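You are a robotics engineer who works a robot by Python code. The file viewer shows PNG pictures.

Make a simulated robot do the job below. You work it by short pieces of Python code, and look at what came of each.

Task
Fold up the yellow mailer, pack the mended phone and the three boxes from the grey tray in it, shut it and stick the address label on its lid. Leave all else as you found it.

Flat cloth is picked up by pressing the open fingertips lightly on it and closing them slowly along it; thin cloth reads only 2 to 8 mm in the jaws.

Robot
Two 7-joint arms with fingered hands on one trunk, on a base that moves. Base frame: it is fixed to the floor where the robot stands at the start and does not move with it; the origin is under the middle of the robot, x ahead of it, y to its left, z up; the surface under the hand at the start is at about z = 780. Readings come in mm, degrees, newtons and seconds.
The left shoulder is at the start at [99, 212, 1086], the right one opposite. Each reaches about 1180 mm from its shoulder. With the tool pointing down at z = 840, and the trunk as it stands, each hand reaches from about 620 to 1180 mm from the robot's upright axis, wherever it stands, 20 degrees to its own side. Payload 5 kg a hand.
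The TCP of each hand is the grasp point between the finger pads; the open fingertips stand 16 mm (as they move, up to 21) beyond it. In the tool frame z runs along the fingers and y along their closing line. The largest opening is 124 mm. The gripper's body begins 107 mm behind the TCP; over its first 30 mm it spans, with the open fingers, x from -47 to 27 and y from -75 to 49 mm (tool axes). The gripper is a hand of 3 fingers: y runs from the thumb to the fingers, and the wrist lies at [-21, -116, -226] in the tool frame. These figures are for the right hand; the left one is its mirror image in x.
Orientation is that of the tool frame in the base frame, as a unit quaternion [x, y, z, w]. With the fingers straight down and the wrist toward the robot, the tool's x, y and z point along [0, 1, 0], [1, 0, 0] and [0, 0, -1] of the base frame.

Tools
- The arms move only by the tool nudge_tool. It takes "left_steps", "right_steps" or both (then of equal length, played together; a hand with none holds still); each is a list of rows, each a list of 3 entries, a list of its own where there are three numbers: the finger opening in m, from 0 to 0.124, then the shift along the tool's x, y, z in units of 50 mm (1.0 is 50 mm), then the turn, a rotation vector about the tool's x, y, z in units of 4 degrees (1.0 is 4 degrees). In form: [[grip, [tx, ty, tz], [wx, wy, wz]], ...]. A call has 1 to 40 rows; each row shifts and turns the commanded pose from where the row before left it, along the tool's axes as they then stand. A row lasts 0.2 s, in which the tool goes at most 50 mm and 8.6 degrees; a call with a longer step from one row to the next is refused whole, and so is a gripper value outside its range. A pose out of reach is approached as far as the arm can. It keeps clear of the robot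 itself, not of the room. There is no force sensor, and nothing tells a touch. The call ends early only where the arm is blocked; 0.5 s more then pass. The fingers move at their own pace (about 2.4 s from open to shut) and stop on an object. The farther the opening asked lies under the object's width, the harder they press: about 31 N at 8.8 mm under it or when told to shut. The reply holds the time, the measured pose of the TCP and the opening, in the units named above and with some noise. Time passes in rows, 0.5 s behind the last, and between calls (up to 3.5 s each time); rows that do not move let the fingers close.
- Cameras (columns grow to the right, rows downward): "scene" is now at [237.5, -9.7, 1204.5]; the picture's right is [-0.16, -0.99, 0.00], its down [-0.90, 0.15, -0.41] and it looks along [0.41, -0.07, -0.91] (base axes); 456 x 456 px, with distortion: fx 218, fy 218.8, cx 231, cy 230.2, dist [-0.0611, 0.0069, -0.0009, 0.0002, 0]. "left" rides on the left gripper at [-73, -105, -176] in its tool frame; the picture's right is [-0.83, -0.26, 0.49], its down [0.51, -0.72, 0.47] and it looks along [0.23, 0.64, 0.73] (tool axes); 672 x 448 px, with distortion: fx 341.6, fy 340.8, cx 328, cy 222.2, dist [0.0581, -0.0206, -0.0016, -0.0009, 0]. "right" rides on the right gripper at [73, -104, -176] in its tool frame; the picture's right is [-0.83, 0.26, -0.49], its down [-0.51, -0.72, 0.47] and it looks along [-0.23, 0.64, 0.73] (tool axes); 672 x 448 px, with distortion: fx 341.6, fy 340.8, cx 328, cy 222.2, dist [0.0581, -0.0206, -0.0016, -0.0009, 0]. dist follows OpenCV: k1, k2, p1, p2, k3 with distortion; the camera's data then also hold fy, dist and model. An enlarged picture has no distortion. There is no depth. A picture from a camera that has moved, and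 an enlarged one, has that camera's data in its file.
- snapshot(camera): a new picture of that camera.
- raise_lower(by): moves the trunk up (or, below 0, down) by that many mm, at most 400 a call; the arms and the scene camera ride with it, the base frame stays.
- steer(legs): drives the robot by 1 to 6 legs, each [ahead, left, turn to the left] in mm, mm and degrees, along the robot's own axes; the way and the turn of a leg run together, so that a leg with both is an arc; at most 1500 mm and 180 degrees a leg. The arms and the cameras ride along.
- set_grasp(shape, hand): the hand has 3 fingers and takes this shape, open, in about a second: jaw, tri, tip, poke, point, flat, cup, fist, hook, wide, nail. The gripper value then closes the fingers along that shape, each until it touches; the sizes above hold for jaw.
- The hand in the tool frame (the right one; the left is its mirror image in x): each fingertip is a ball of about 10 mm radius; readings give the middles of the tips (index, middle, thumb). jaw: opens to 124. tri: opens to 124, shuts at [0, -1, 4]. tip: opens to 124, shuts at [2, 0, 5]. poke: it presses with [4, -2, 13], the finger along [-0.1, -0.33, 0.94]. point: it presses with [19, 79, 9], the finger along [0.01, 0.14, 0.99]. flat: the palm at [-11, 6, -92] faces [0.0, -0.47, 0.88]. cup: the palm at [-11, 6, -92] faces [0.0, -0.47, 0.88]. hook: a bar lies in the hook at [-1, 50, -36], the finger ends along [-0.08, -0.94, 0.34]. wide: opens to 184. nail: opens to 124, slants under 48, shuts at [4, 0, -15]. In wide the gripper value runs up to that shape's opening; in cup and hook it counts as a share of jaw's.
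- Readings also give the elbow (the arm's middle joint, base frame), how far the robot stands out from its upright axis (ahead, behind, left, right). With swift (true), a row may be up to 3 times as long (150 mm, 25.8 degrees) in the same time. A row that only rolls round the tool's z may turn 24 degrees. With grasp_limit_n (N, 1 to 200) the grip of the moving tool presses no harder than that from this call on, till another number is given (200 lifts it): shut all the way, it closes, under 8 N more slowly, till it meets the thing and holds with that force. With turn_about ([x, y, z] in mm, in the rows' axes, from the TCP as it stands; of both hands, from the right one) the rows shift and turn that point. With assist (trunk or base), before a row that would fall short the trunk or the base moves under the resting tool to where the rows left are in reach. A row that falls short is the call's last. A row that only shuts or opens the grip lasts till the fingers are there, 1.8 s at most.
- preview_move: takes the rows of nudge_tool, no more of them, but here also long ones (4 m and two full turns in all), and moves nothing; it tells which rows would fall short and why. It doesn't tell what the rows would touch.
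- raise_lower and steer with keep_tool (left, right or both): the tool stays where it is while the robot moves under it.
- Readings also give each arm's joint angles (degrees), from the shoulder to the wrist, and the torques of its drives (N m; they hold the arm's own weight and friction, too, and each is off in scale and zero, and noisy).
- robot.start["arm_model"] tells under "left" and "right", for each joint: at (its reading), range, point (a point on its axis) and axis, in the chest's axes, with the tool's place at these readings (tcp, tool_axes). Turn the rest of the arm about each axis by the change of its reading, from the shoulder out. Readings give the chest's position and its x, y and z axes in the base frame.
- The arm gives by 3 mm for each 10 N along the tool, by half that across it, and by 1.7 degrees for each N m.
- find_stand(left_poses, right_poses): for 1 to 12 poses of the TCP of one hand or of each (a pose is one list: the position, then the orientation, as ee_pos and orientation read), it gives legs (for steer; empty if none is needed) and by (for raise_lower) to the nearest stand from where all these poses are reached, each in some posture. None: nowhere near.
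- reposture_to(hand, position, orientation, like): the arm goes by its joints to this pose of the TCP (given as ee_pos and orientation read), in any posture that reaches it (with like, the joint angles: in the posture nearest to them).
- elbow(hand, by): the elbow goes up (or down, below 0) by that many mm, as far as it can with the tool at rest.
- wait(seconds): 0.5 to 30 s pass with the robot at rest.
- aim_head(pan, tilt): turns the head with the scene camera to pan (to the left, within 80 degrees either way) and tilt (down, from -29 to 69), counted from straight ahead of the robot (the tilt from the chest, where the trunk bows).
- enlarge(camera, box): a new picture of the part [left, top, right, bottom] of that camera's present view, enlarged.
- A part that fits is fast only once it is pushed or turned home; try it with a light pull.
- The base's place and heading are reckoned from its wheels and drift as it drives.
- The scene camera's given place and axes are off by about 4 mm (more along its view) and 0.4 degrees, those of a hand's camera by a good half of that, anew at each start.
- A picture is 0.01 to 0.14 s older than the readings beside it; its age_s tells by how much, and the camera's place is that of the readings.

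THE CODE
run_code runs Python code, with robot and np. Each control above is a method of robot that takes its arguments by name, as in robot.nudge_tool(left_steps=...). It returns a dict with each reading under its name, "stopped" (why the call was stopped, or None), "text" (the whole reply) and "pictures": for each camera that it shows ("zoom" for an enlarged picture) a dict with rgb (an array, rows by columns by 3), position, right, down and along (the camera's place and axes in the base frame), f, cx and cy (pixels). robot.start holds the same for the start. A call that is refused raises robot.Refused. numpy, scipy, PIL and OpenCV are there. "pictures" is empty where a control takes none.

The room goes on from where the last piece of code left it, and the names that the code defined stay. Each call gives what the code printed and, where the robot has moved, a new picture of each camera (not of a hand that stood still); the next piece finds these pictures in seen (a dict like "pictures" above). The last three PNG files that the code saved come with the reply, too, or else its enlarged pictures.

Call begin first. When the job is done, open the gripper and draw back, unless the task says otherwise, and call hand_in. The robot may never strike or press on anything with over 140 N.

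Request:
begin()

```text
The code runs in /workdir/runs/start0.
time_s: 0.0
left_ee_pos: [680.4, 65.9, 996.3]
left_orientation: [0.707, 0.707, 0.0, 0.0]
left_grip_width: 123.6
left_shape: jaw
left_fingertips: [[-9.0, 71.0, 3.1], [15.8, 72.6, 5.0], [0.1, -72.0, 1.2]]
left_joint angles: [106.1, 32.0, -47.4, 123.4, 50.8, -115.2, 63.9]
left_joint torques: [38.56, 4.35, 16.47, 3.19, -0.81, 0.66, 0.62]
left_elbow: [501.7, 443.4, 964.4]
right_ee_pos: [578.6, -382.5, 1022.3]
right_orientation: [0.708, 0.706, 0.001, 0.001]
right_grip_width: 123.7
right_shape: jaw
right_fingertips: [[9.1, 71.0, 4.1], [-15.5, 72.1, 5.2], [0.4, -72.2, 1.9]]
right_joint angles: [74.6, 77.0, -8.1, 132.0, 75.9, -93.8, 42.6]
right_joint torques: [20.87, 22.14, 19.92, -2.3, -0.6, 1.41, -0.04]
right_elbow: [196.5, -676.7, 1021.2]
trunk travel left (down, up): [-275.0, 288.0]
robot x, y, heading: [-2.6, 0.9, -0.1]
stands out: [776.0, 297.0, 535.0, 768.0]
chest position: [83.4, 0.2, 1098.9]
chest axes: [[0.8074, 0.0, -0.59], [0.0, 1.0, 0.0], [0.59, 0.0, 0.8074]]
head pan, tilt: [-9.3, 65.6]
at 0 s; pictures: scene, right, left
```

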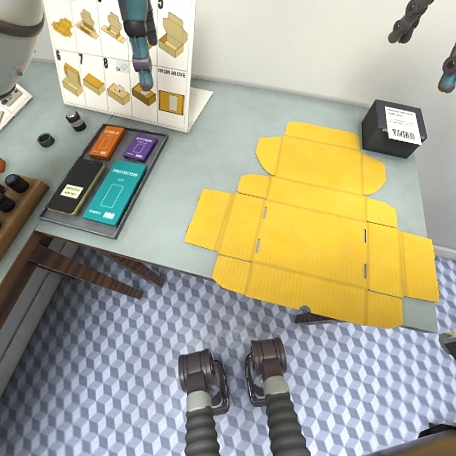

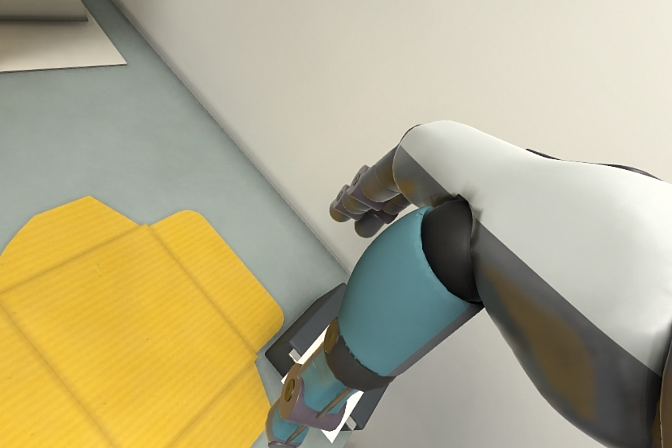

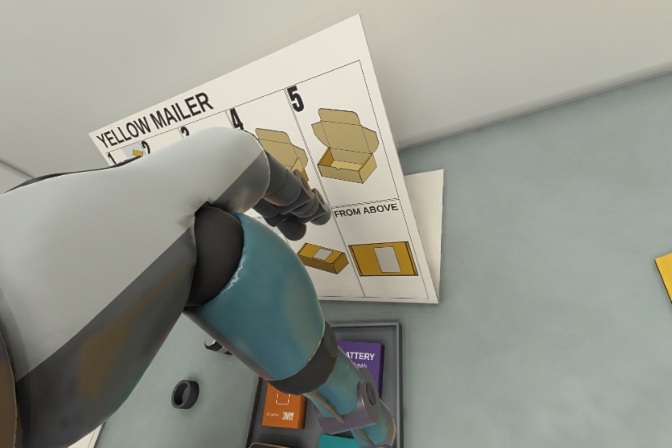

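```python
import json
print({k:(v if k not in('pictures','text') else '...') for k,v in robot.start.items()})
for c,p in robot.start['pictures'].items():
    print(c,{k:(v if k!='rgb' else v.shape) for k,v in p.items()})
from PIL import Image
def save(p,name):
    Image.fromarray(p['rgb']).save(name)
r=robot.enlarge(camera='scene',box=[40,0,220,140]); save(r['pictures']['zoom'],'a.png')
r=robot.enlarge(camera='scene',box=[175,90,450,340]); save(r['pictures']['zoom'],'b.png')
r=robot.enlarge(camera='scene',box=[30,110,180,250]); save(r['pictures']['zoom'],'c.png')
print({k:(v if k!='rgb' else v.shape) for k,v in r['pictures']['zoom'].items()})
```

```text
{'stopped': None, 'text': '...', 'time_s': 0.0, 'left_ee_pos': [680.4, 65.9, 996.3], 'left_orientation': [0.707, 0.707, 0.0, 0.0], 'left_grip_width': 123.6, 'left_shape': 'jaw', 'left_fingertips': [[-9.0, 71.0, 3.1], [15.8, 72.6, 5.0], [0.1, -72.0, 1.2]], 'left_joint angles': [106.1, 32.0, -47.4, 123.4, 50.8, -115.2, 63.9], 'left_joint torques': [38.56, 4.35, 16.47, 3.19, -0.81, 0.66, 0.62], 'left_elbow': [501.7, 443.4, 964.4], 'right_ee_pos': [578.6, -382.5, 1022.3], 'right_orientation': [0.708, 0.706, 0.001, 0.001], 'right_grip_width': 123.7, 'right_shape': 'jaw', 'right_fingertips': [[9.1, 71.0, 4.1], [-15.5, 72.1, 5.2], [0.4, -72.2, 1.9]], 'right_joint angles': [74.6, 77.0, -8.1, 132.0, 75.9, -93.8, 42.6], 'right_joint torques': [20.87, 22.14, 19.92, -2.3, -0.6, 1.41, -0.04], 'right_elbow': [196.5, -676.7, 1021.2], 'trunk travel left (down, up)': [-275.0, 288.0], 'robot x, y, heading': [-2.6, 0.9, -0.1], 'stands out': [776.0, 297.0, 535.0, 768.0], 'chest position': [83.4, 0.2, 1098.9], 'chest axes': [[0.8074, 0.0, -0.59], [0.0, 1.0, 0.0], [0.59, 0.0, 0.8074]], 'head pan, tilt': [-9.3, 65.6], 'pictures': '...', 'arm_model':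 {'left': {'at': [106.06, 32.01, -47.38, 123.37, 50.76, -115.17, 63.88], 'range': [[-66.0, 170.0], [-23.0, 147.0], [-147.0, 147.0], [2.0, 144.0], [-164.0, 164.0], [-115.0, 115.0], [-172.0, 172.0]], 'point': [[20.0, 127.9, 0.0], [20.0, 211.7, 0.0], [137.0, 287.8, 33.7], [416.6, 442.9, 139.5], [403.5, 331.6, 232.8], [316.0, 87.6, 384.3], [368.6, 87.6, 368.3]], 'axis': [[0.0, -1.0, 0.0], [-0.2766, 0.0, 0.961], [-0.8149, -0.53, -0.2346], [0.5484, -0.5742, -0.6079], [0.2916, 0.8127, -0.5045], [-0.2601, -0.4402, -0.8594], [-0.9571, -0.0001, 0.2897]], 'slides': [False, False, False, False, False, False, False], 'tcp': [542.5, 66.2, 270.5], 'tool_axes': [[-0.0001, 1.0, 0.0], [0.8074, 0.0001, 0.5901], [0.5901, 0.0, -0.8074]]}, 'right': {'at': [74.58, 76.98, -8.08, 131.97, 75.86, -93.82, 42.56], 'range': [[-66.0, 170.0], [-23.0, 147.0], [-147.0, 147.0], [2.0, 144.0], [-164.0, 164.0], [-115.0, 115.0], [-172.0, 172.0]], 'point': [[20.0, -128.0, 0.0], [20.0, -211.7, 0.0], [51.2, -351.6, -8.6], [138.1, -676.7, 4.3], [174.4, -606.6, 126.8], [219.1, -403.8, 343.9], [271.7, -403.9, 328.0]], 'axis': [[0.0, -1.0, 0.0], [-0.266, 0.0, -0.964], [0.2173, -0.9743, -0.0599], [-0.8925, -0.2231, 0.392], [0.1487, 0.675, 0.7227], [0.1949, -0.7364, 0.6478], [0.9575, -0.0005, -0.2886]], 'slides': [False, False, False, False, False, False, False], 'tcp': [445.8, -382.6, 230.4], 'tool_axes': [[0.0004, 1.0, -0.0004], [0.8067, -0.0001, 0.591], [0.591, -0.0005, -0.8067]]}}}
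scene {'position': array([ 237.5,   -9.7, 1204.5]), 'right': array([-0.1613, -0.9869,  0.    ]), 'down': array([-0.8987,  0.1469, -0.4133]), 'along': array([ 0.4079, -0.0667, -0.9106]), 'f': 218.0, 'cx': 231.0, 'cy': 230.2, 'fy': 218.8, 'dist': array([-0.0611,  0.0069, -0.0009,  0.0002,  0.    ]), 'model': 'radial', 'age_s': 0.03, 'rgb': (456, 456, 3)}
right {'position': array([ 472.6, -310.3, 1195.3]), 'right': array([ 0.2632, -0.8291,  0.4933]), 'down': array([-0.7211, -0.5088, -0.4704]), 'along': array([ 0.641 , -0.2318, -0.7317]), 'f': 341.6, 'cx': 328.0, 'cy': 222.2, 'fy': 340.8, 'dist': array([ 0.0581, -0.0206, -0.0016, -0.0009,  0.    ]), 'model': 'radial', 'age_s': 0.021, 'rgb': (448, 672, 3)}
left {'position': array([ 575.3,   -5.6, 1171.2]), 'right': array([-0.262 , -0.8302, -0.4919]), 'down': array([-0.7214,  0.5071, -0.4716]), 'along': array([ 0.6411,  0.2314, -0.7318]), 'f': 341.6, 'cx': 328.0, 'cy': 222.2, 'fy': 340.8, 'dist': array([ 0.0581, -0.0206, -0.0016, -0.0009,  0.    ]), 'model': 'radial', 'age_s': 0.046, 'rgb': (448, 672, 3)}
{'position': array([ 237.5,   -9.7, 1204.5]), 'right': array([-0.1613, -0.9869,  0.    ]), 'down': array([-0.8987,  0.1469, -0.4133]), 'along': array([ 0.4079, -0.0667, -0.9106]), 'f': 604.2, 'cx': 598.0, 'cy': 376.6, 'age_s': 0.03, 'rgb': (456, 456, 3)}
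at 0 s; pictures: a.png, b.png, c.png
```

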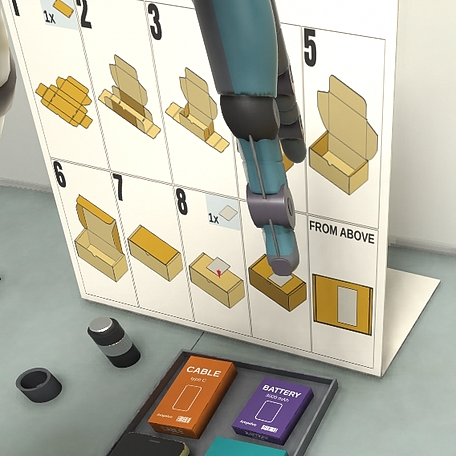

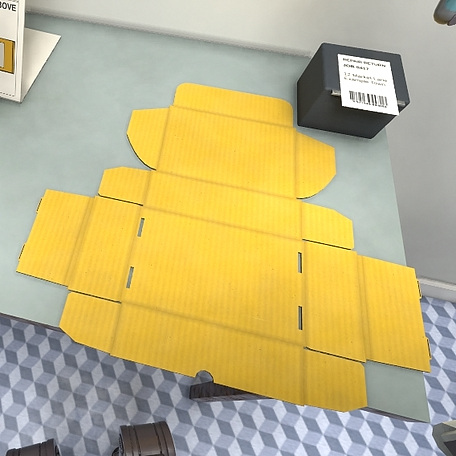

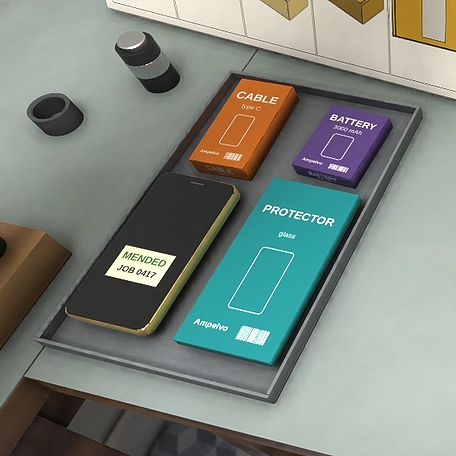

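```python
import cv2
from scipy.spatial.transform import Rotation as R, Slerp
np.set_printoptions(precision=1,suppress=True,linewidth=160)
def ray(p,uv):
    u,v=uv
    f=p['f']; fy=p.get('fy',f)
    if 'dist' in p and p['dist'] is not None:
        K=np.array([[f,0,p['cx']],[0,fy,p['cy']],[0,0,1]])
        x,y=cv2.undistortPointsIter(np.array([[[u,v]]],float),K,np.array(p['dist'],float),None,None,(3,100,1e-9))[0,0]
    else:
        x=(u-p['cx'])/f; y=(v-p['cy'])/fy
    d=x*np.array(p['right'])+y*np.array(p['down'])+np.array(p['along'])
    return np.array(p['position'],float),d/np.linalg.norm(d)
def hit(p,uv,z=780):
    o,d=ray(p,uv); return o+d*(z-o[2])/d[2]
def proj(p,X):
    X=np.atleast_2d(np.array(X,float))-np.array(p['position'])
    c=np.stack([X@np.array(p['right']),X@np.array(p['down']),X@np.array(p['along'])],1)
    f=p['f']; fy=p.get('fy',f)
    x=c[:,0]/c[:,2]; y=c[:,1]/c[:,2]
    if 'dist' in p and p['dist'] is not None:
        k1,k2,p1,p2,k3=p['dist']; r2=x*x+y*y; k=1+k1*r2+k2*r2*r2+k3*r2**3
        x,y=x*k+2*p1*x*y+p2*(r2+2*x*x), y*k+p1*(r2+2*y*y)+2*p2*x*y
    return np.stack([x*f+p['cx'],y*fy+p['cy']],1)
def tri(*obs):
    A=np.zeros((3,3));b=np.zeros(3)
    rs=[ray(p,uv) for p,uv in obs]
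    for o,d in rs:
        M=np.eye(3)-np.outer(d,d);A+=M;b+=M@o
    X=np.linalg.solve(A,b)
    return X,[round(float(np.linalg.norm(np.cross(X-o,d))),1) for o,d in rs]
def zoom(cam,box,name=None,scale=2):
    p=robot.enlarge(camera=cam,box=[int(b) for b in box])['pictures']['zoom']
    if name:
        im=Image.fromarray(p['rgb']); im=im.resize((im.width*scale,im.height*scale),Image.LANCZOS); im.save(name)
    return p
z1=zoom('scene',[45,0,125,80],'a.png')
z2=zoom('scene',[55,50,135,130],'b.png')
z3=zoom('left',[270,70,440,310],'c.png',1)
```

```text
at 0 s; pictures: a.png, b.png, c.png
```

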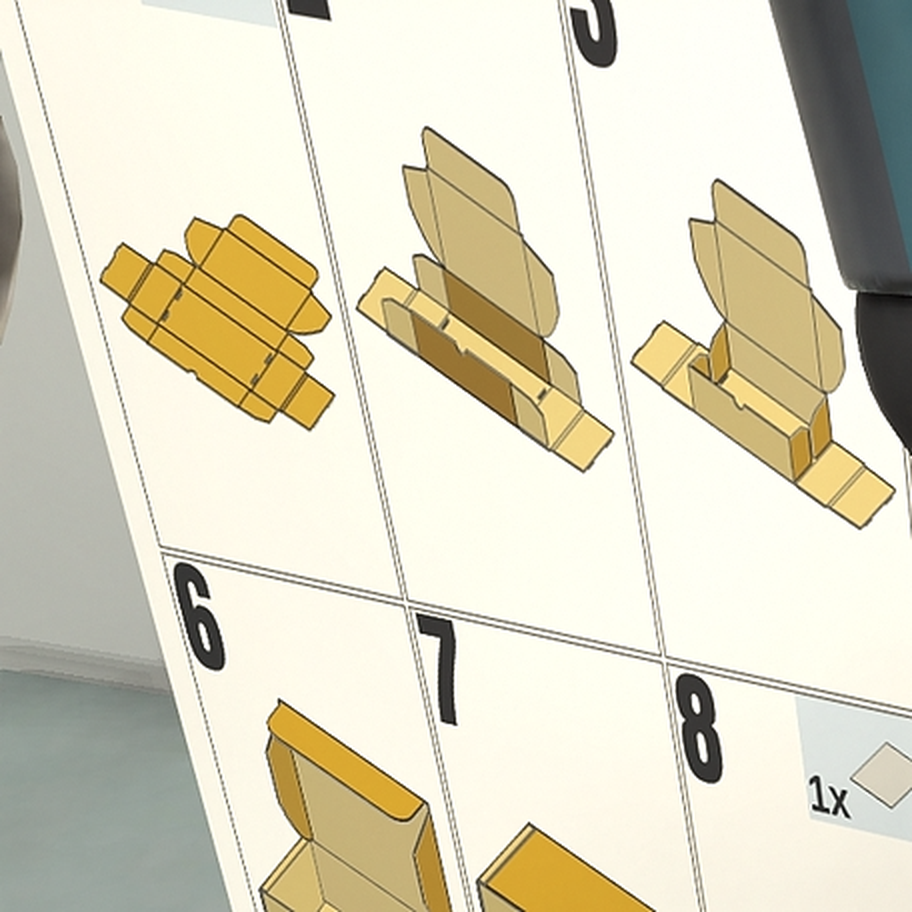

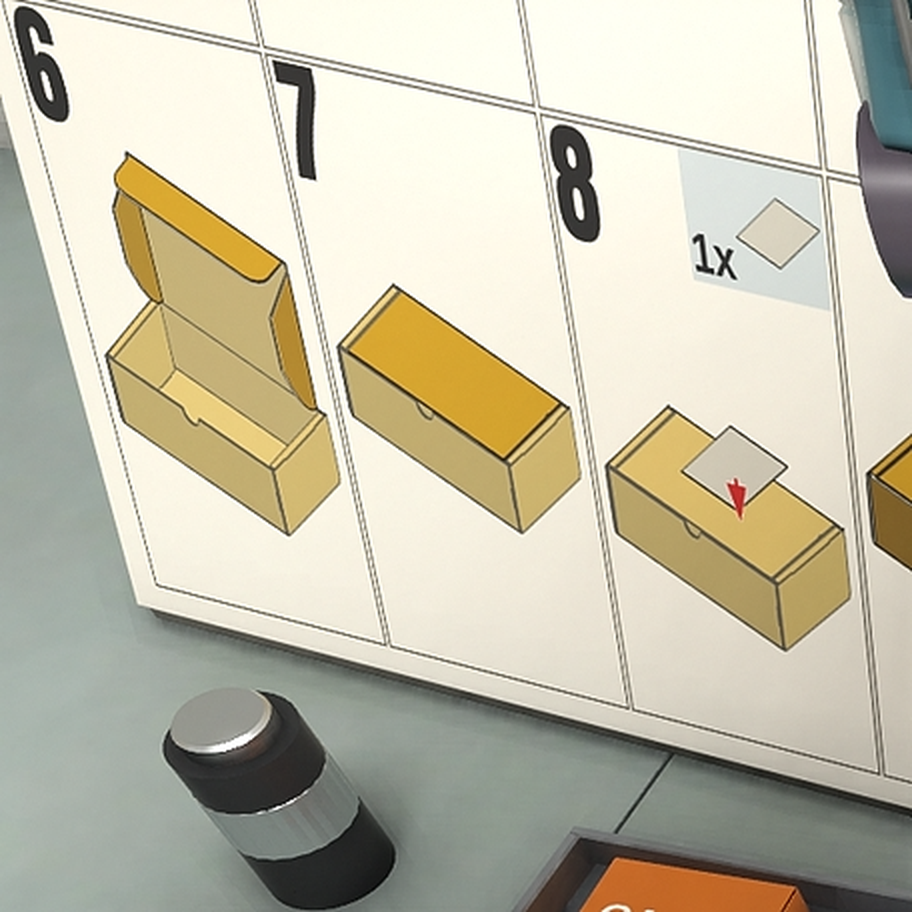

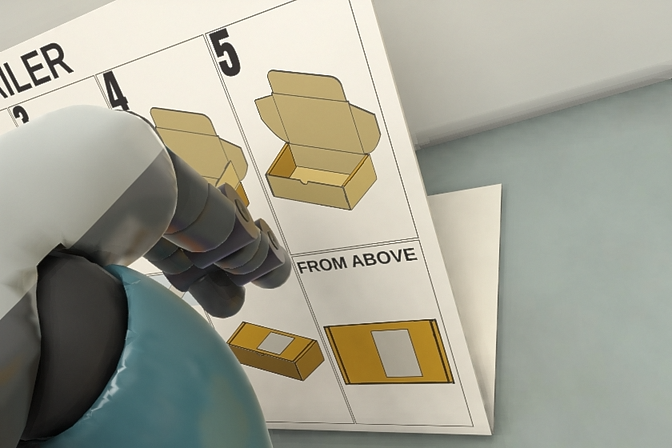

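```python
from PIL import ImageDraw
def ortho(ps,x0,x1,y0,y1,z=780,s=2.0,name=None,grid=50):
    # image up = +x, image right = -y
    H=int((x1-x0)*s);W=int((y1-y0)*s)
    xs=x1-(np.arange(H)+.5)/s; ys=y1-(np.arange(W)+.5)/s
    X=np.stack([np.repeat(xs,W),np.tile(ys,H),np.full(H*W,z)],1)
    out=np.zeros((H,W,3),np.uint8)
    for p in ps:
        uv=proj(p,X).reshape(H,W,2).astype(np.float32)
        h,w=p['rgb'].shape[:2]
        fr=((X-p['position'])@p['along']>0).reshape(H,W)
        m=(uv[...,0]>=0)&(uv[...,0]<=w-1)&(uv[...,1]>=0)&(uv[...,1]<=h-1)&fr
        im=cv2.remap(p['rgb'],uv[...,0],uv[...,1],cv2.INTER_CUBIC)
        out[m]=im[m]
    im=Image.fromarray(out)
    if grid:
        d=ImageDraw.Draw(im,'RGBA')
        for x in range(int(np.ceil(x0/grid))*grid,int(x1),grid):
            d.line([(0,(x1-x)*s),(W,(x1-x)*s)],fill=(0,0,255,50)); d.text((2,(x1-x)*s),str(x),fill=(255,0,0,255))
        for y in range(int(np.ceil(y0/grid))*grid,int(y1),grid):
            d.line([((y1-y)*s,0),((y1-y)*s,H)],fill=(0,0,255,50)); d.text(((y1-y)*s+2,2),str(y),fill=(255,0,0,255))
    if name: im.save(name)
    return im
tiles=[zoom('scene',[u,v,u+110,v+110]) for u in (170,260,346) for v in (85,165,240)]
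im=ortho(tiles,150,750,-520,100,z=782,s=2,name='a.png')
```

```text
at 0 s; pictures: a.png
```

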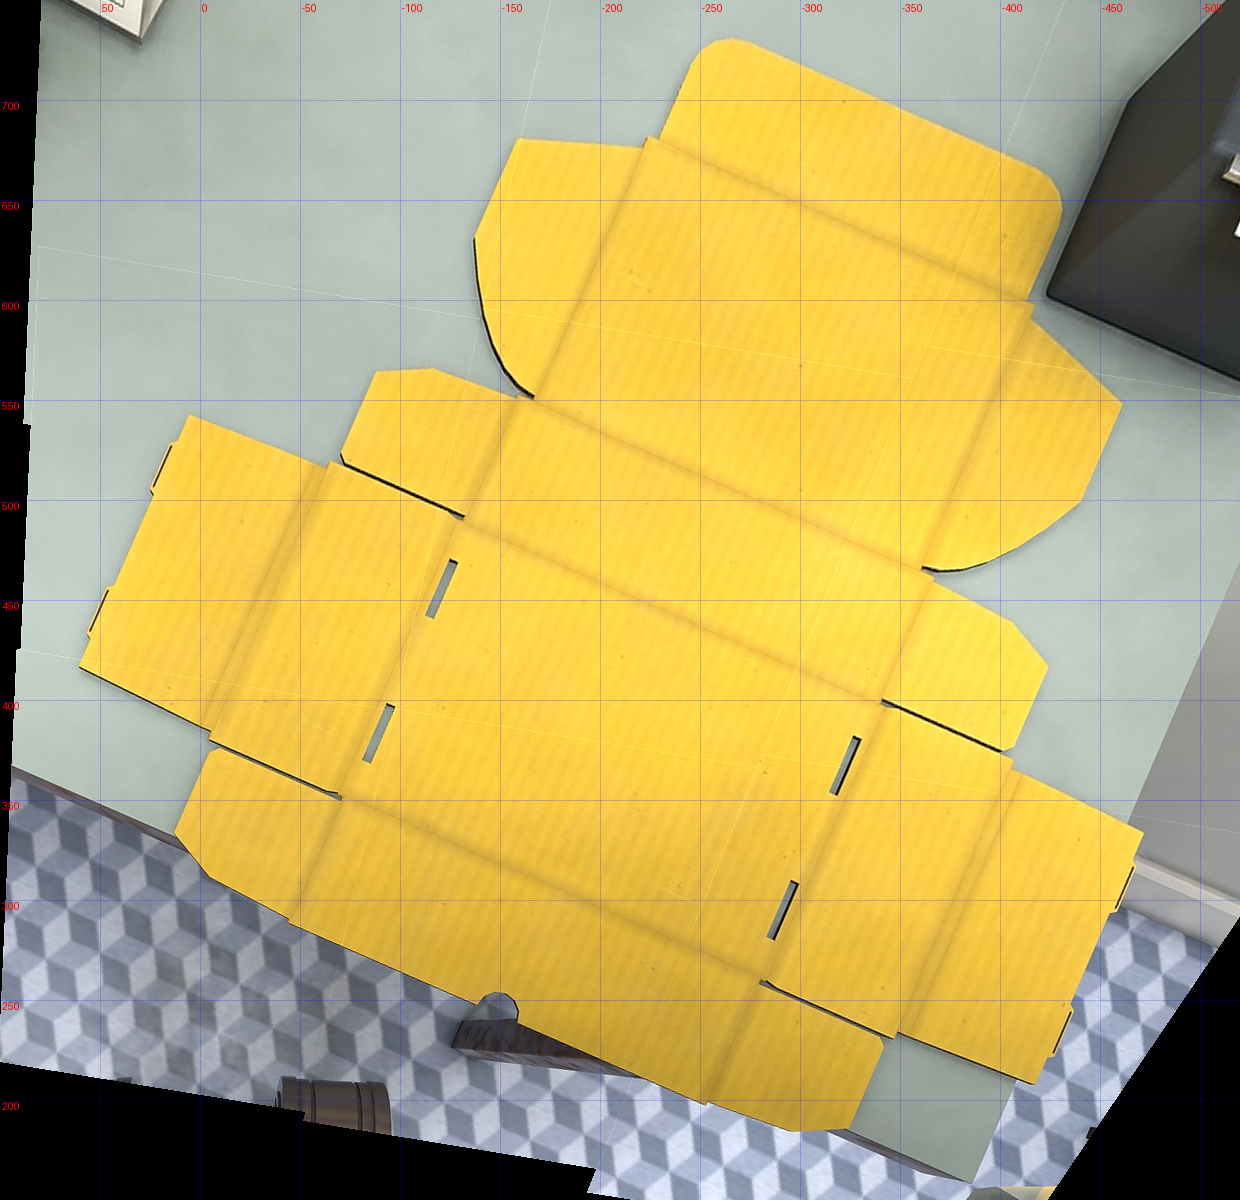

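```python
ims=[]
for pan,tilt in [(-60,40),(-20,30),(40,30),(75,45),(-78,60),(-30,45)]:
    r=robot.aim_head(pan=pan,tilt=tilt-20)
    ims.append(r['pictures']['scene']['rgb'])
Image.fromarray(np.vstack([np.hstack(ims[:3]),np.hstack(ims[3:])])).save('a.png')
print(r['text'])
```

```text
Traceback (most recent call last):
  File "code4", line 5, in <module>
    ims.append(r['pictures']['scene']['rgb'])
               ~~~~~~~~~~~~~^^^^^^^^^
KeyError: 'scene'
at 2 s; pictures: scene
```

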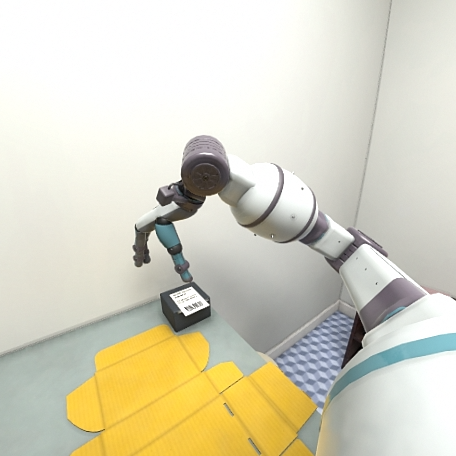

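```python
def snap(cam):
    return robot.snapshot(camera=cam)['pictures'][cam]
ims=[]
for pan,tilt in [(-20,10),(30,15),(75,25),(-78,50),(70,60),(-30,40)]:
    r=robot.aim_head(pan=pan,tilt=tilt)
    p=snap('scene')
    ims.append(p['rgb'])
    print(p['position'],p['along']*100)
Image.fromarray(np.vstack([np.hstack(ims[:3]),np.hstack(ims[3:])])).save('a.png')
print(r['text'])
```

```text
[ 266.4  -32.2 1285.9] [ 92.5 -33.7 -17.5]
[ 259.9   47.1 1277.7] [ 83.7  48.1 -25.9]
[ 202.1   90.  1261.2] [ 23.6  87.5 -42.3]
[ 194.2  -76.  1223.3] [ 13.5 -62.7 -76.7]
[ 200.9   63.1 1210.6] [ 17.1  46.9 -86.7]
[ 252.3  -43.  1237.8] [ 66.4 -38.4 -64.2]
time_s: 13.8
left_ee_pos: [680.4, 65.9, 996.3]
left_orientation: [0.707, 0.707, 0.0, 0.0]
left_grip_width: 123.6
left_shape: jaw
left_fingertips: [[-9.0, 71.0, 3.1], [15.8, 72.6, 5.0], [0.1, -72.0, 1.2]]
left_joint angles: [106.1, 32.0, -47.4, 123.4, 50.8, -115.2, 63.9]
left_joint torques: [40.9, 4.54, 16.75, 4.12, -0.63, 0.68, 0.31]
left_elbow: [501.7, 443.4, 964.4]
right_ee_pos: [578.6, -382.5, 1022.3]
right_orientation: [0.708, 0.706, 0.001, 0.001]
right_grip_width: 123.8
right_shape: jaw
right_fingertips: [[9.1, 71.0, 4.1], [-15.5, 72.1, 5.2], [0.4, -72.2, 1.9]]
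right_joint angles: [74.6, 77.0, -8.1, 132.0, 75.9, -93.8, 42.6]
right_joint torques: [20.44, 22.45, 19.98, -2.12, -0.57, 1.4, 0.0]
right_elbow: [196.5, -676.7, 1021.2]
trunk travel left (down, up): [-275.0, 288.0]
robot x, y, heading: [-2.6, 0.9, -0.1]
stands out: [776.0, 297.0, 535.0, 768.0]
chest position: [83.4, 0.2, 1098.9]
chest axes: [[0.8074, 0.0, -0.59], [0.0, 1.0, 0.0], [0.59, 0.0, 0.8074]]
head pan, tilt: [-30.0, 40.0]
at 14 s; pictures: scene, a.png
```

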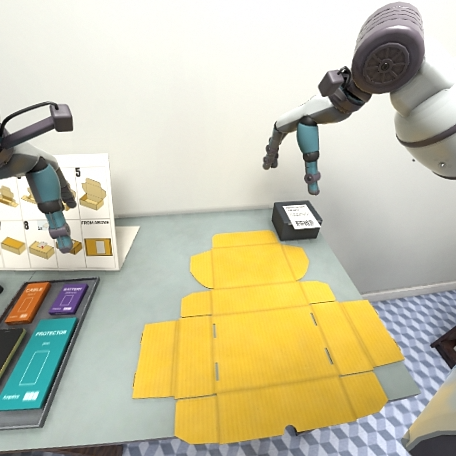

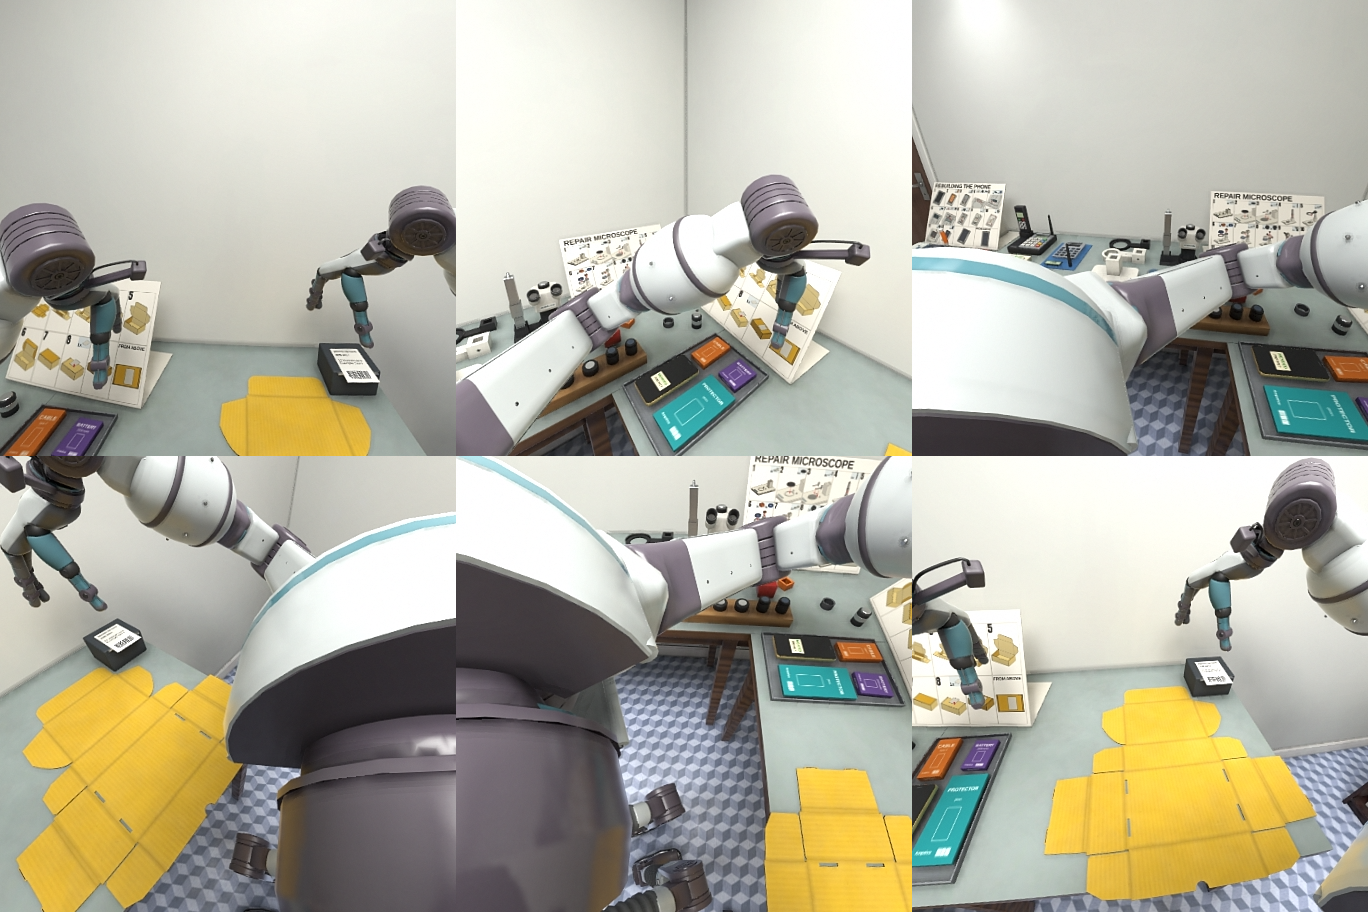

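```python
sA=snap('scene')
zA=zoom('scene',[255,180,335,260],'a.png')
zB=zoom('scene',[240,10,430,200],'b.png')
robot.aim_head(pan=-70,tilt=35)
p=snap('scene'); Image.fromarray(p['rgb']).resize((912,912),Image.LANCZOS).save('c.png')
sR=p
```

```text
at 15 s; pictures: scene, a.png, b.png, c.png
```

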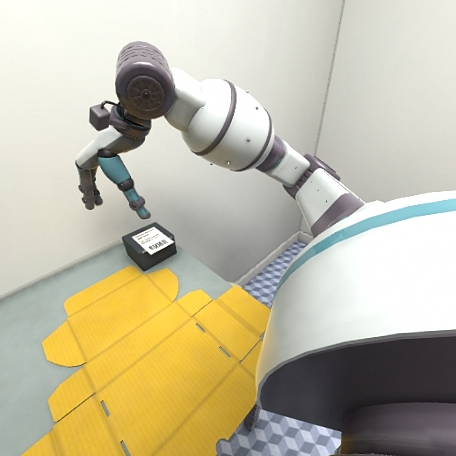

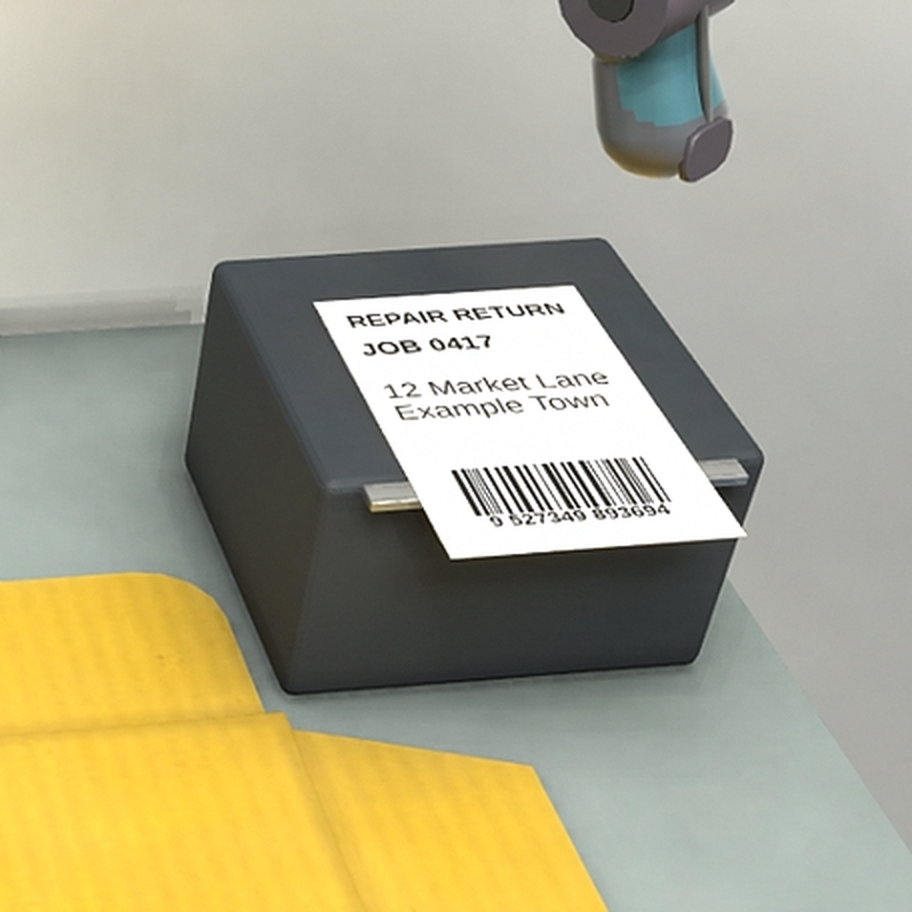

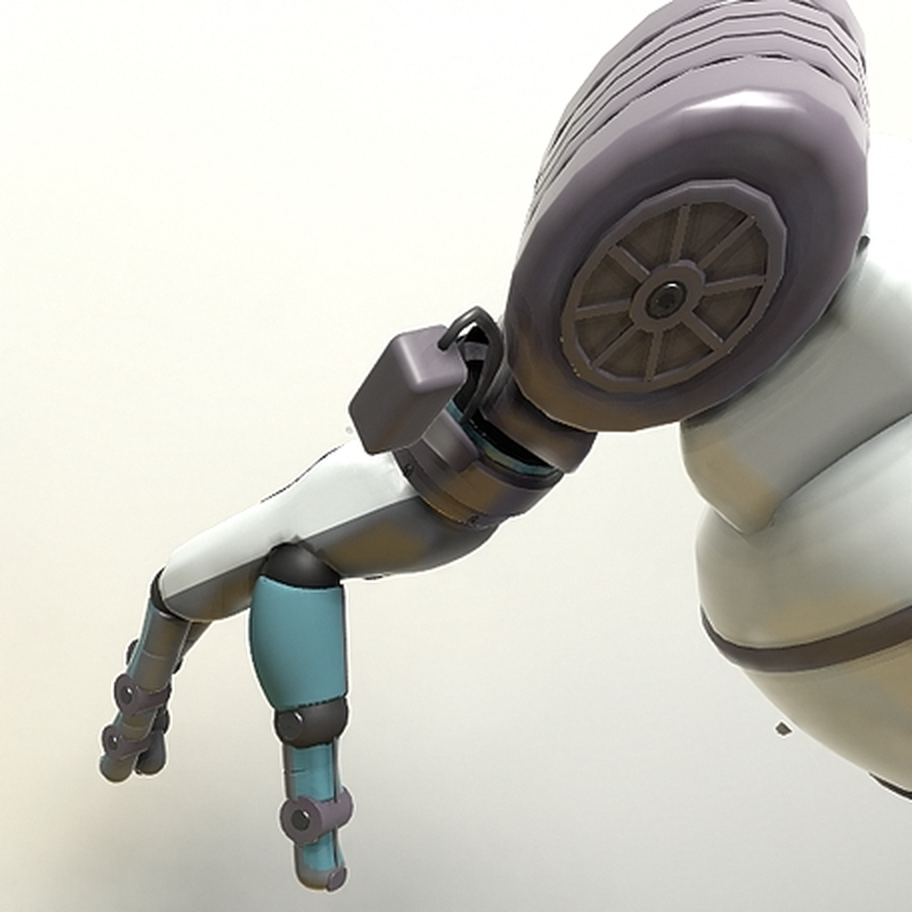

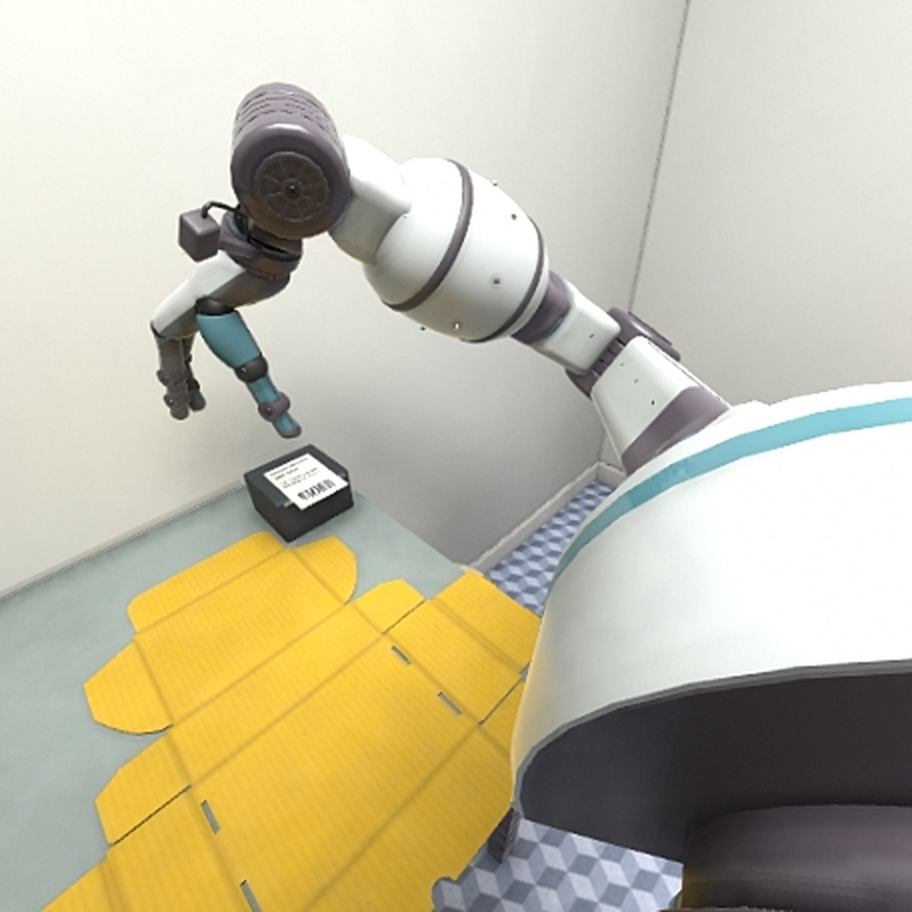

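```python
np.set_printoptions(precision=2,suppress=True,linewidth=170)
AM=robot.start['arm_model']
def fk(hand,q,full=False):
    m=AM[hand]; Rm=np.eye(3); t=np.zeros(3); pts=[];axs=[]
    for i in range(7):
        p=np.array(m['point'][i]); a=np.array(m['axis'][i]); a=a/np.linalg.norm(a)
        pts.append(Rm@p+t); axs.append(Rm@a)
        Ri=R.from_rotvec(a*np.radians(q[i]-m['at'][i])).as_matrix()
        t=Rm@(p-Ri@p)+t; Rm=Rm@Ri
    pos=Rm@np.array(m['tcp'])+t; rot=Rm@np.array(m['tool_axes']).T
    return (pos,rot,np.array(pts),np.array(axs)) if full else (pos,rot)
for h in('left','right'):
    pos,rot,pts,axs=fk(h,AM[h]['at'],True)
    print(h,[round(float(np.linalg.norm(pts[i+1]-pts[i])),1) for i in range(6)], (pts-pos)@rot, axs@rot)
print(hit(sA,(440,345),0),hit(sA,(440,345),450))
s0=robot.start['pictures']['scene']
print('left table edge',hit(s0,(37,232)),hit(s0,(0,285)))
print('back edge',hit(s0,(220,81)),hit(s0,(370,105)))
print('card',hit(s0,(190,132)),hit(s0,(63,103)),hit(s0,(213,92)))
```

```text
left [83.8, 143.6, 336.8, 145.8, 300.2, 55.0] [[  61.75 -581.48  -89.93]
 [ 145.55 -581.47  -89.93]
 [ 221.64 -467.11  -48.09]
 [ 376.71 -178.92   31.48]
 [ 265.41 -134.45  -51.58]
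 [  21.42 -115.72 -225.54]
 [  21.42  -82.69 -181.58]] [[-1.   -0.    0.  ]
 [ 0.    0.34 -0.94]
 [-0.53 -0.8  -0.29]
 [-0.57  0.08  0.81]
 [ 0.81 -0.06  0.58]
 [-0.44 -0.72  0.54]
 [-0.   -0.6  -0.8 ]]
right [83.7, 143.6, 336.8, 145.7, 300.4, 55.0] [[ 254.52 -479.68  -65.91]
 [ 170.82 -479.68  -65.87]
 [  30.94 -459.58  -40.42]
 [-294.13 -381.82    0.69]
 [-224.07 -280.14  -76.71]
 [ -21.34 -115.8  -225.53]
 [ -21.41  -82.76 -181.62]] [[-1.    0.    0.  ]
 [ 0.   -0.78  0.62]
 [-0.97  0.14  0.18]
 [-0.22 -0.49 -0.84]
 [ 0.67  0.55 -0.5 ]
 [-0.74  0.54 -0.41]
 [-0.    0.6   0.8 ]]
[   58.62 -1302.46     0.  ] [ 129.03 -844.59  450.  ]
left table edge [492.93 388.55 780.  ] [382.1  447.04 780.  ]
back edge [952.34 -90.57 780.  ] [ 772.93 -528.96  780.  ]
card [735.31  22.45 780.  ] [943.33 409.52 780.  ] [898.97 -61.25 780.  ]
at 15 s; pictures: none, as the robot has not moved
```

```python
TH=np.radians(-23.5)
WR=R.from_euler('z',TH).as_matrix(); WO=np.array([374.8,-205.8,780.])
def w2b(p): return np.asarray(p,float)@WR.T+WO
def b2w(p): return (np.asarray(p,float)-WO)@WR
print('robot in W',b2w([-2.6,0.9,780]))
print('left table edge',b2w(hit(s0,(37,232))),b2w(hit(s0,(0,285))))
print('back edge',b2w(hit(s0,(220,81))))
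print('card',b2w(hit(s0,(190,132))),b2w(hit(s0,(63,103))),b2w(hit(s0,(213,92))))
print('corner',b2w([159,-386,780]))
tgt=w2b([-620,30,0]); print(tgt)
r=robot.steer(legs=[[float(tgt[0]+2.6),float(tgt[1]-0.9),0],[0,0,-23.4]])
print(r['text'])
r=robot.aim_head(pan=0,tilt=45)
```

```text
robot in W [-428.52   39.07    0.  ]
left table edge [-128.66  592.16    0.  ] [-253.62  601.61    0.  ]
back edge [483.69 335.97   0.  ]
card [239.6  353.07   0.  ] [276.02 790.99   0.  ] [423.05 341.57   0.  ]
corner [-126.05 -251.3     0.  ]
[-181.81   68.94  780.  ]
time_s: 18.2
left_ee_pos: [475.2, -148.8, 995.8]
left_orientation: [0.838, 0.545, 0.0, 0.0]
left_grip_width: 123.6
left_shape: jaw
left_fingertips: [[-9.0, 71.0, 3.1], [15.8, 72.6, 5.0], [0.1, -72.0, 1.2]]
left_joint angles: [106.1, 32.0, -47.4, 123.4, 50.8, -115.2, 63.9]
left_joint torques: [39.11, 5.62, 15.29, 3.51, -0.51, 0.69, 0.61]
left_elbow: [462.5, 268.7, 963.4]
right_ee_pos: [200.0, -519.0, 1020.9]
right_orientation: [0.838, 0.546, 0.001, 0.001]
right_grip_width: 123.8
right_shape: jaw
right_fingertips: [[9.1, 71.0, 4.1], [-15.5, 72.1, 5.2], [0.4, -72.2, 1.9]]
right_joint angles: [74.5, 77.0, -8.0, 132.0, 75.9, -93.8, 42.6]
right_joint torques: [21.0, 22.11, 19.98, -2.45, -0.69, 1.27, -0.07]
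right_elbow: [-269.4, -635.2, 1021.7]
trunk travel left (down, up): [-275.0, 288.0]
robot x, y, heading: [-175.4, 65.9, -23.5]
stands out: [776.0, 297.0, 535.0, 768.0]
chest position: [-99.5, 30.5, 1098.4]
chest axes: [[0.7381, -0.327, -0.5901], [0.4047, 0.9144, -0.0004], [0.5397, -0.2385, 0.8073]]
head pan, tilt: [-69.9, 35.0]
at 20 s; pictures: scene, right, left
```

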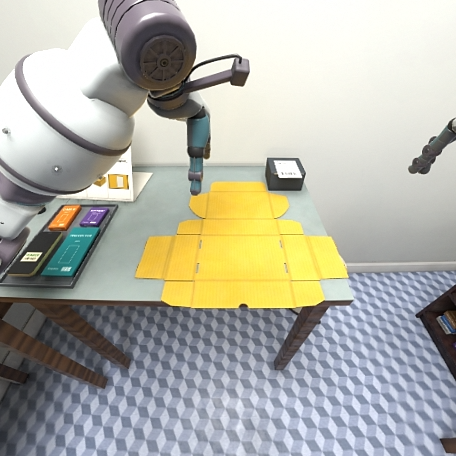

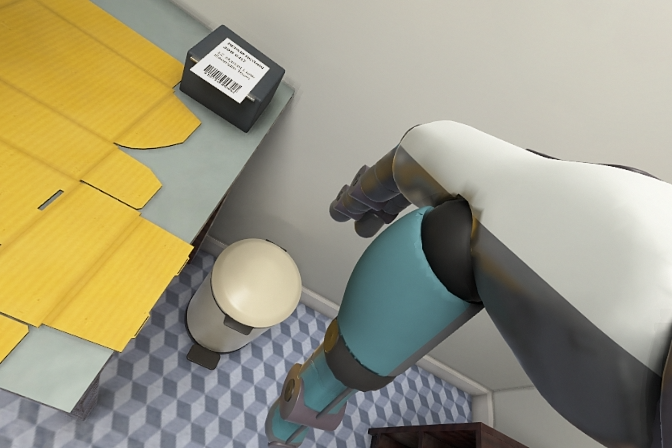

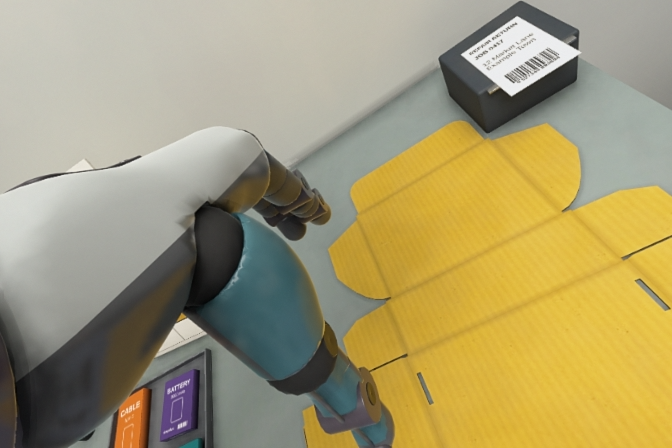

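```python
lib = r'''
def toW(p):
    q=dict(p); q['position']=b2w(p['position'])
    for k in('right','down','along'): q[k]=np.asarray(p[k],float)@WR
    return q
def snap(cam,name=None,scale=1):
    p=toW(robot.snapshot(camera=cam)['pictures'][cam])
    if name: savep(p,name,scale)
    return p
def savep(p,name,scale=1):
    im=Image.fromarray(p['rgb'])
    if scale!=1: im=im.resize((int(im.width*scale),int(im.height*scale)),Image.LANCZOS)
    im.save(name)
def zoom(cam,box,name=None,scale=2):
    p=toW(robot.enlarge(camera=cam,box=[int(b) for b in box])['pictures']['zoom'])
    if name: savep(p,name,scale)
    return p
def look(cam,X,half,name=None,scale=None):
    """enlarge round the W point X, half = half-size in mm"""
    p=snap(cam); uv=proj(p,X)[0]; d=(np.array(X)-p['position'])@p['along']
    h,w=p['rgb'].shape[:2]; s=max(half*p['f']/d,20); sx=s*w/h
    s=min(s,h/2); sx=min(sx,w/2)
    u=np.clip(uv[0],sx,w-sx); v=np.clip(uv[1],s,h-s)
    return zoom(cam,[u-sx,v-s,u+sx,v+s],name,scale or (2 if cam=='scene' else 1.5))
def hit(p,uv,z=0):
    o,d=ray(p,uv); return o+d*(z-o[2])/d[2]
def nrm(v):
    v=np.asarray(v,float); return v/np.linalg.norm(v)
def ori(z,y):
    z=nrm(z); y=np.asarray(y,float); y=nrm(y-z*(y@z)); return np.stack([np.cross(y,z),y,z],1)
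def rot(ax,deg):
    a={'x':[1,0,0],'y':[0,1,0],'z':[0,0,1]}.get(ax) if isinstance(ax,str) else ax
    return R.from_rotvec(nrm(a)*np.radians(deg)).as_matrix()
DOWN=ori([0,0,-1],[1,0,0])
S={'last':None}
def meas(h,r=None):
    r=r or S['last']
    return b2w(r[h+'_ee_pos']), WR.T@R.from_quat(r[h+'_orientation']).as_matrix()
def tips(h,r=None):
    r=r or S['last']; p,m=meas(h,r); return np.array(r[h+'_fingertips'])@m.T+p
cmd={};grip={'left':124.,'right':124.}
def sync(h=None):
    for k in([h] if h else('left','right')): cmd[k]=meas(k)
def ang(a,b): return np.degrees(np.linalg.norm(R.from_matrix(a.T@b).as_rotvec()))
def rep(hs=('left','right')):
    r=S['last']
    for h in hs:
        p,m=meas(h); c=cmd[h]
        print(h,'pos',p.round(1),'err',(p-c[0]).round(1),'ang',round(ang(m,c[1]),1),'w',r[h+'_grip_width'],'q',np.array(r[h+'_joint angles']).round(0))
        print('    tips',tips(h).round(1).tolist(),'tq',r[h+'_joint torques'])
def call(fn,**kw):
    r=getattr(robot,fn)(**kw)
    if 'left_ee_pos' in r: S['last']=r
    if r.get('stopped'): print('STOPPED',fn,r['stopped'])
    return r
def plan(L,Rr,step,astep):
    W={'left':L,'right':Rr}; hs=[h for h in W if W[h] is not None]
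    n=len(W[hs[0]]); assert all(len(W[h])==n for h in hs)
    cur={h:(cmd[h][0].copy(),cmd[h][1].copy(),grip[h]) for h in hs}
    rows={h:[] for h in hs}; poses={h:[] for h in hs}
    for i in range(n):
        tg={};k=1
        for h in hs:
            w=list(W[h][i])+[None]*3
            tg[h]=(np.array(w[0],float) if w[0] is not None else cur[h][0], w[1] if w[1] is not None else cur[h][1], w[2] if w[2] is not None else cur[h][2])
            k=max(k,int(np.ceil(np.linalg.norm(tg[h][0]-cur[h][0])/step-1e-6)),int(np.ceil(ang(tg[h][1],cur[h][1])/astep-1e-6)))
        for h in hs:
            p0,m0,g0=cur[h];p1,m1,g1=tg[h]; rv=R.from_matrix(m0.T@m1).as_rotvec()
            pp,mm=p0,m0
            for j in range(1,k+1):
                p=p0+(p1-p0)*j/k; m=m0@R.from_rotvec(rv*j/k).as_matrix(); g=g0+(g1-g0)*j/k
                rows[h].append([float(g)/1000,((p-pp)@mm/50).tolist(),(np.degrees(rv/k)/4).tolist()])
                poses[h].append((p,m,g)); pp,mm=p,m
            cur[h]=tg[h]
    return hs,rows,poses
def mv(L=None,Rr=None,step=25,astep=7,quiet=False,**kw):
    hs,rows,poses=plan(L,Rr,step,astep); n=len(rows[hs[0]])
    for a in range(0,n,40):
        r=call('nudge_tool',**{h+'_steps':rows[h][a:a+40] for h in hs},**kw)
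        for h in hs:
            p,m,g=poses[h][min(a+40,n)-1]; cmd[h]=(p,m); grip[h]=g
        if r.get('stopped'):
            rep(hs)
            for h in hs: sync(h)
            raise RuntimeError('stopped: '+str(r['stopped']))
    if not quiet: rep(hs)
    return r
def mv1(h,wps,**kw):
    return mv(**{('L' if h=='left' else 'Rr'):wps},**kw)
def pv(L=None,Rr=None,step=50,astep=8.5):
    hs,rows,poses=plan(L,Rr,step,astep)
    if len(rows[hs[0]])>40: hs,rows,poses=plan(L,Rr,1000,90)
    r=robot.preview_move(**{h+'_steps':rows[h] for h in hs}); print(r['text'][:900]); return r
def shape(h,s):
    r=call('set_grasp',shape=s,hand=h); grip[h]=184. if s=='wide' else 124.
    print(h,s,r[h+'_grip_width'],r[h+'_fingertips']); return r
def setgrip(h,g,**kw):
    return mv1(h,[(None,None,g)],**kw)
def chestW(r=None):
    r=r or S['last']; return b2w(r['chest position']), WR.T@np.array(r['chest axes']).T
def fkW(h,q,ch=None):
    c,m=ch or chestW(); p,ro,pts,axs=fk(h,q,True); return m@p+c, m@ro, pts@m.T+c, axs@m.T
def repost(h,p,m,like=None):
    kw=dict(hand=h,position=w2b(p).tolist(),orientation=R.from_matrix(WR@m).as_quat().tolist())
    if like is not None: kw['like']=[float(x) for x in like]
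    r=call('reposture_to',**kw); cmd[h]=(np.array(p,float),m); rep([h]); return r
'''
exec(lib)
call('wait',seconds=0.5); sync(); rep()
for h in ('left','right'):
    p,m,pts,axs=fkW(h,S['last'][h+'_joint angles']); print(p,pts[[1,3,5]],b2w(S['last'][h+'_elbow']))
print(cmd)
pv(Rr=[([-30,-150,200],DOWN)])
pv(L=[([-30,200,200],DOWN)])
```

```text
left pos [ 68.7  91.5 216.4] err [0. 0. 0.] ang 0.0 w 123.6 q [ 106.   32.  -47.  123.   51. -115.   64.]
    tips [[139.6, 82.0, 213.3], [141.4, 106.8, 211.4], [-3.3, 92.1, 215.2]] tq [39.54, 4.26, 15.53, 3.8, -0.64, 0.92, 0.35]
right pos [ -37.2 -357.6  241.2] err [0. 0. 0.] ang 0.0 w 123.8 q [ 75.  77.  -8. 132.  76. -94.  43.]
    tips [[33.9, -348.9, 237.3], [34.8, -373.5, 236.2], [-109.4, -356.8, 239.1]] tq [20.87, 22.44, 20.26, -2.21, -0.61, 1.39, -0.07]
[ 68.49  88.71 216.94] [[-511.6   238.58  306.6 ]
 [-107.3   466.78  185.5 ]
 [ -47.08  110.92  442.46]] [-108.66  472.35  184.8 ]
[ -36.32 -358.9   241.43] [[-514.63 -184.82  306.6 ]
 [-420.13 -650.56  240.54]
 [-152.51 -379.38  466.82]] [-419.63 -649.71  240.7 ]
{'left': (array([ 68.72,  91.49, 216.4 ]), array([[ 0.01,  1.  ,  0.  ],
       [ 1.  , -0.01,  0.  ],
       [ 0.  ,  0.  , -1.  ]])), 'right': (array([ -37.2 , -357.59,  241.2 ]), array([[ 0.01,  1.  ,  0.  ],
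       [ 1.  , -0.01,  0.  ],
       [ 0.  ,  0.  , -1.  ]]))}
every row is in reach
right fingertips at the last pose, as now bent (base frame): [[358.0, -351.0, 975.0], [349.0, -375.0, 974.0], [223.0, -302.0, 977.0]]
every row is in reach
left fingertips at the last pose, as now bent (base frame): [[489.0, -47.0, 976.0], [500.0, -24.0, 975.0], [361.0, 18.0, 978.0]]
at 21 s; pictures: scene
```

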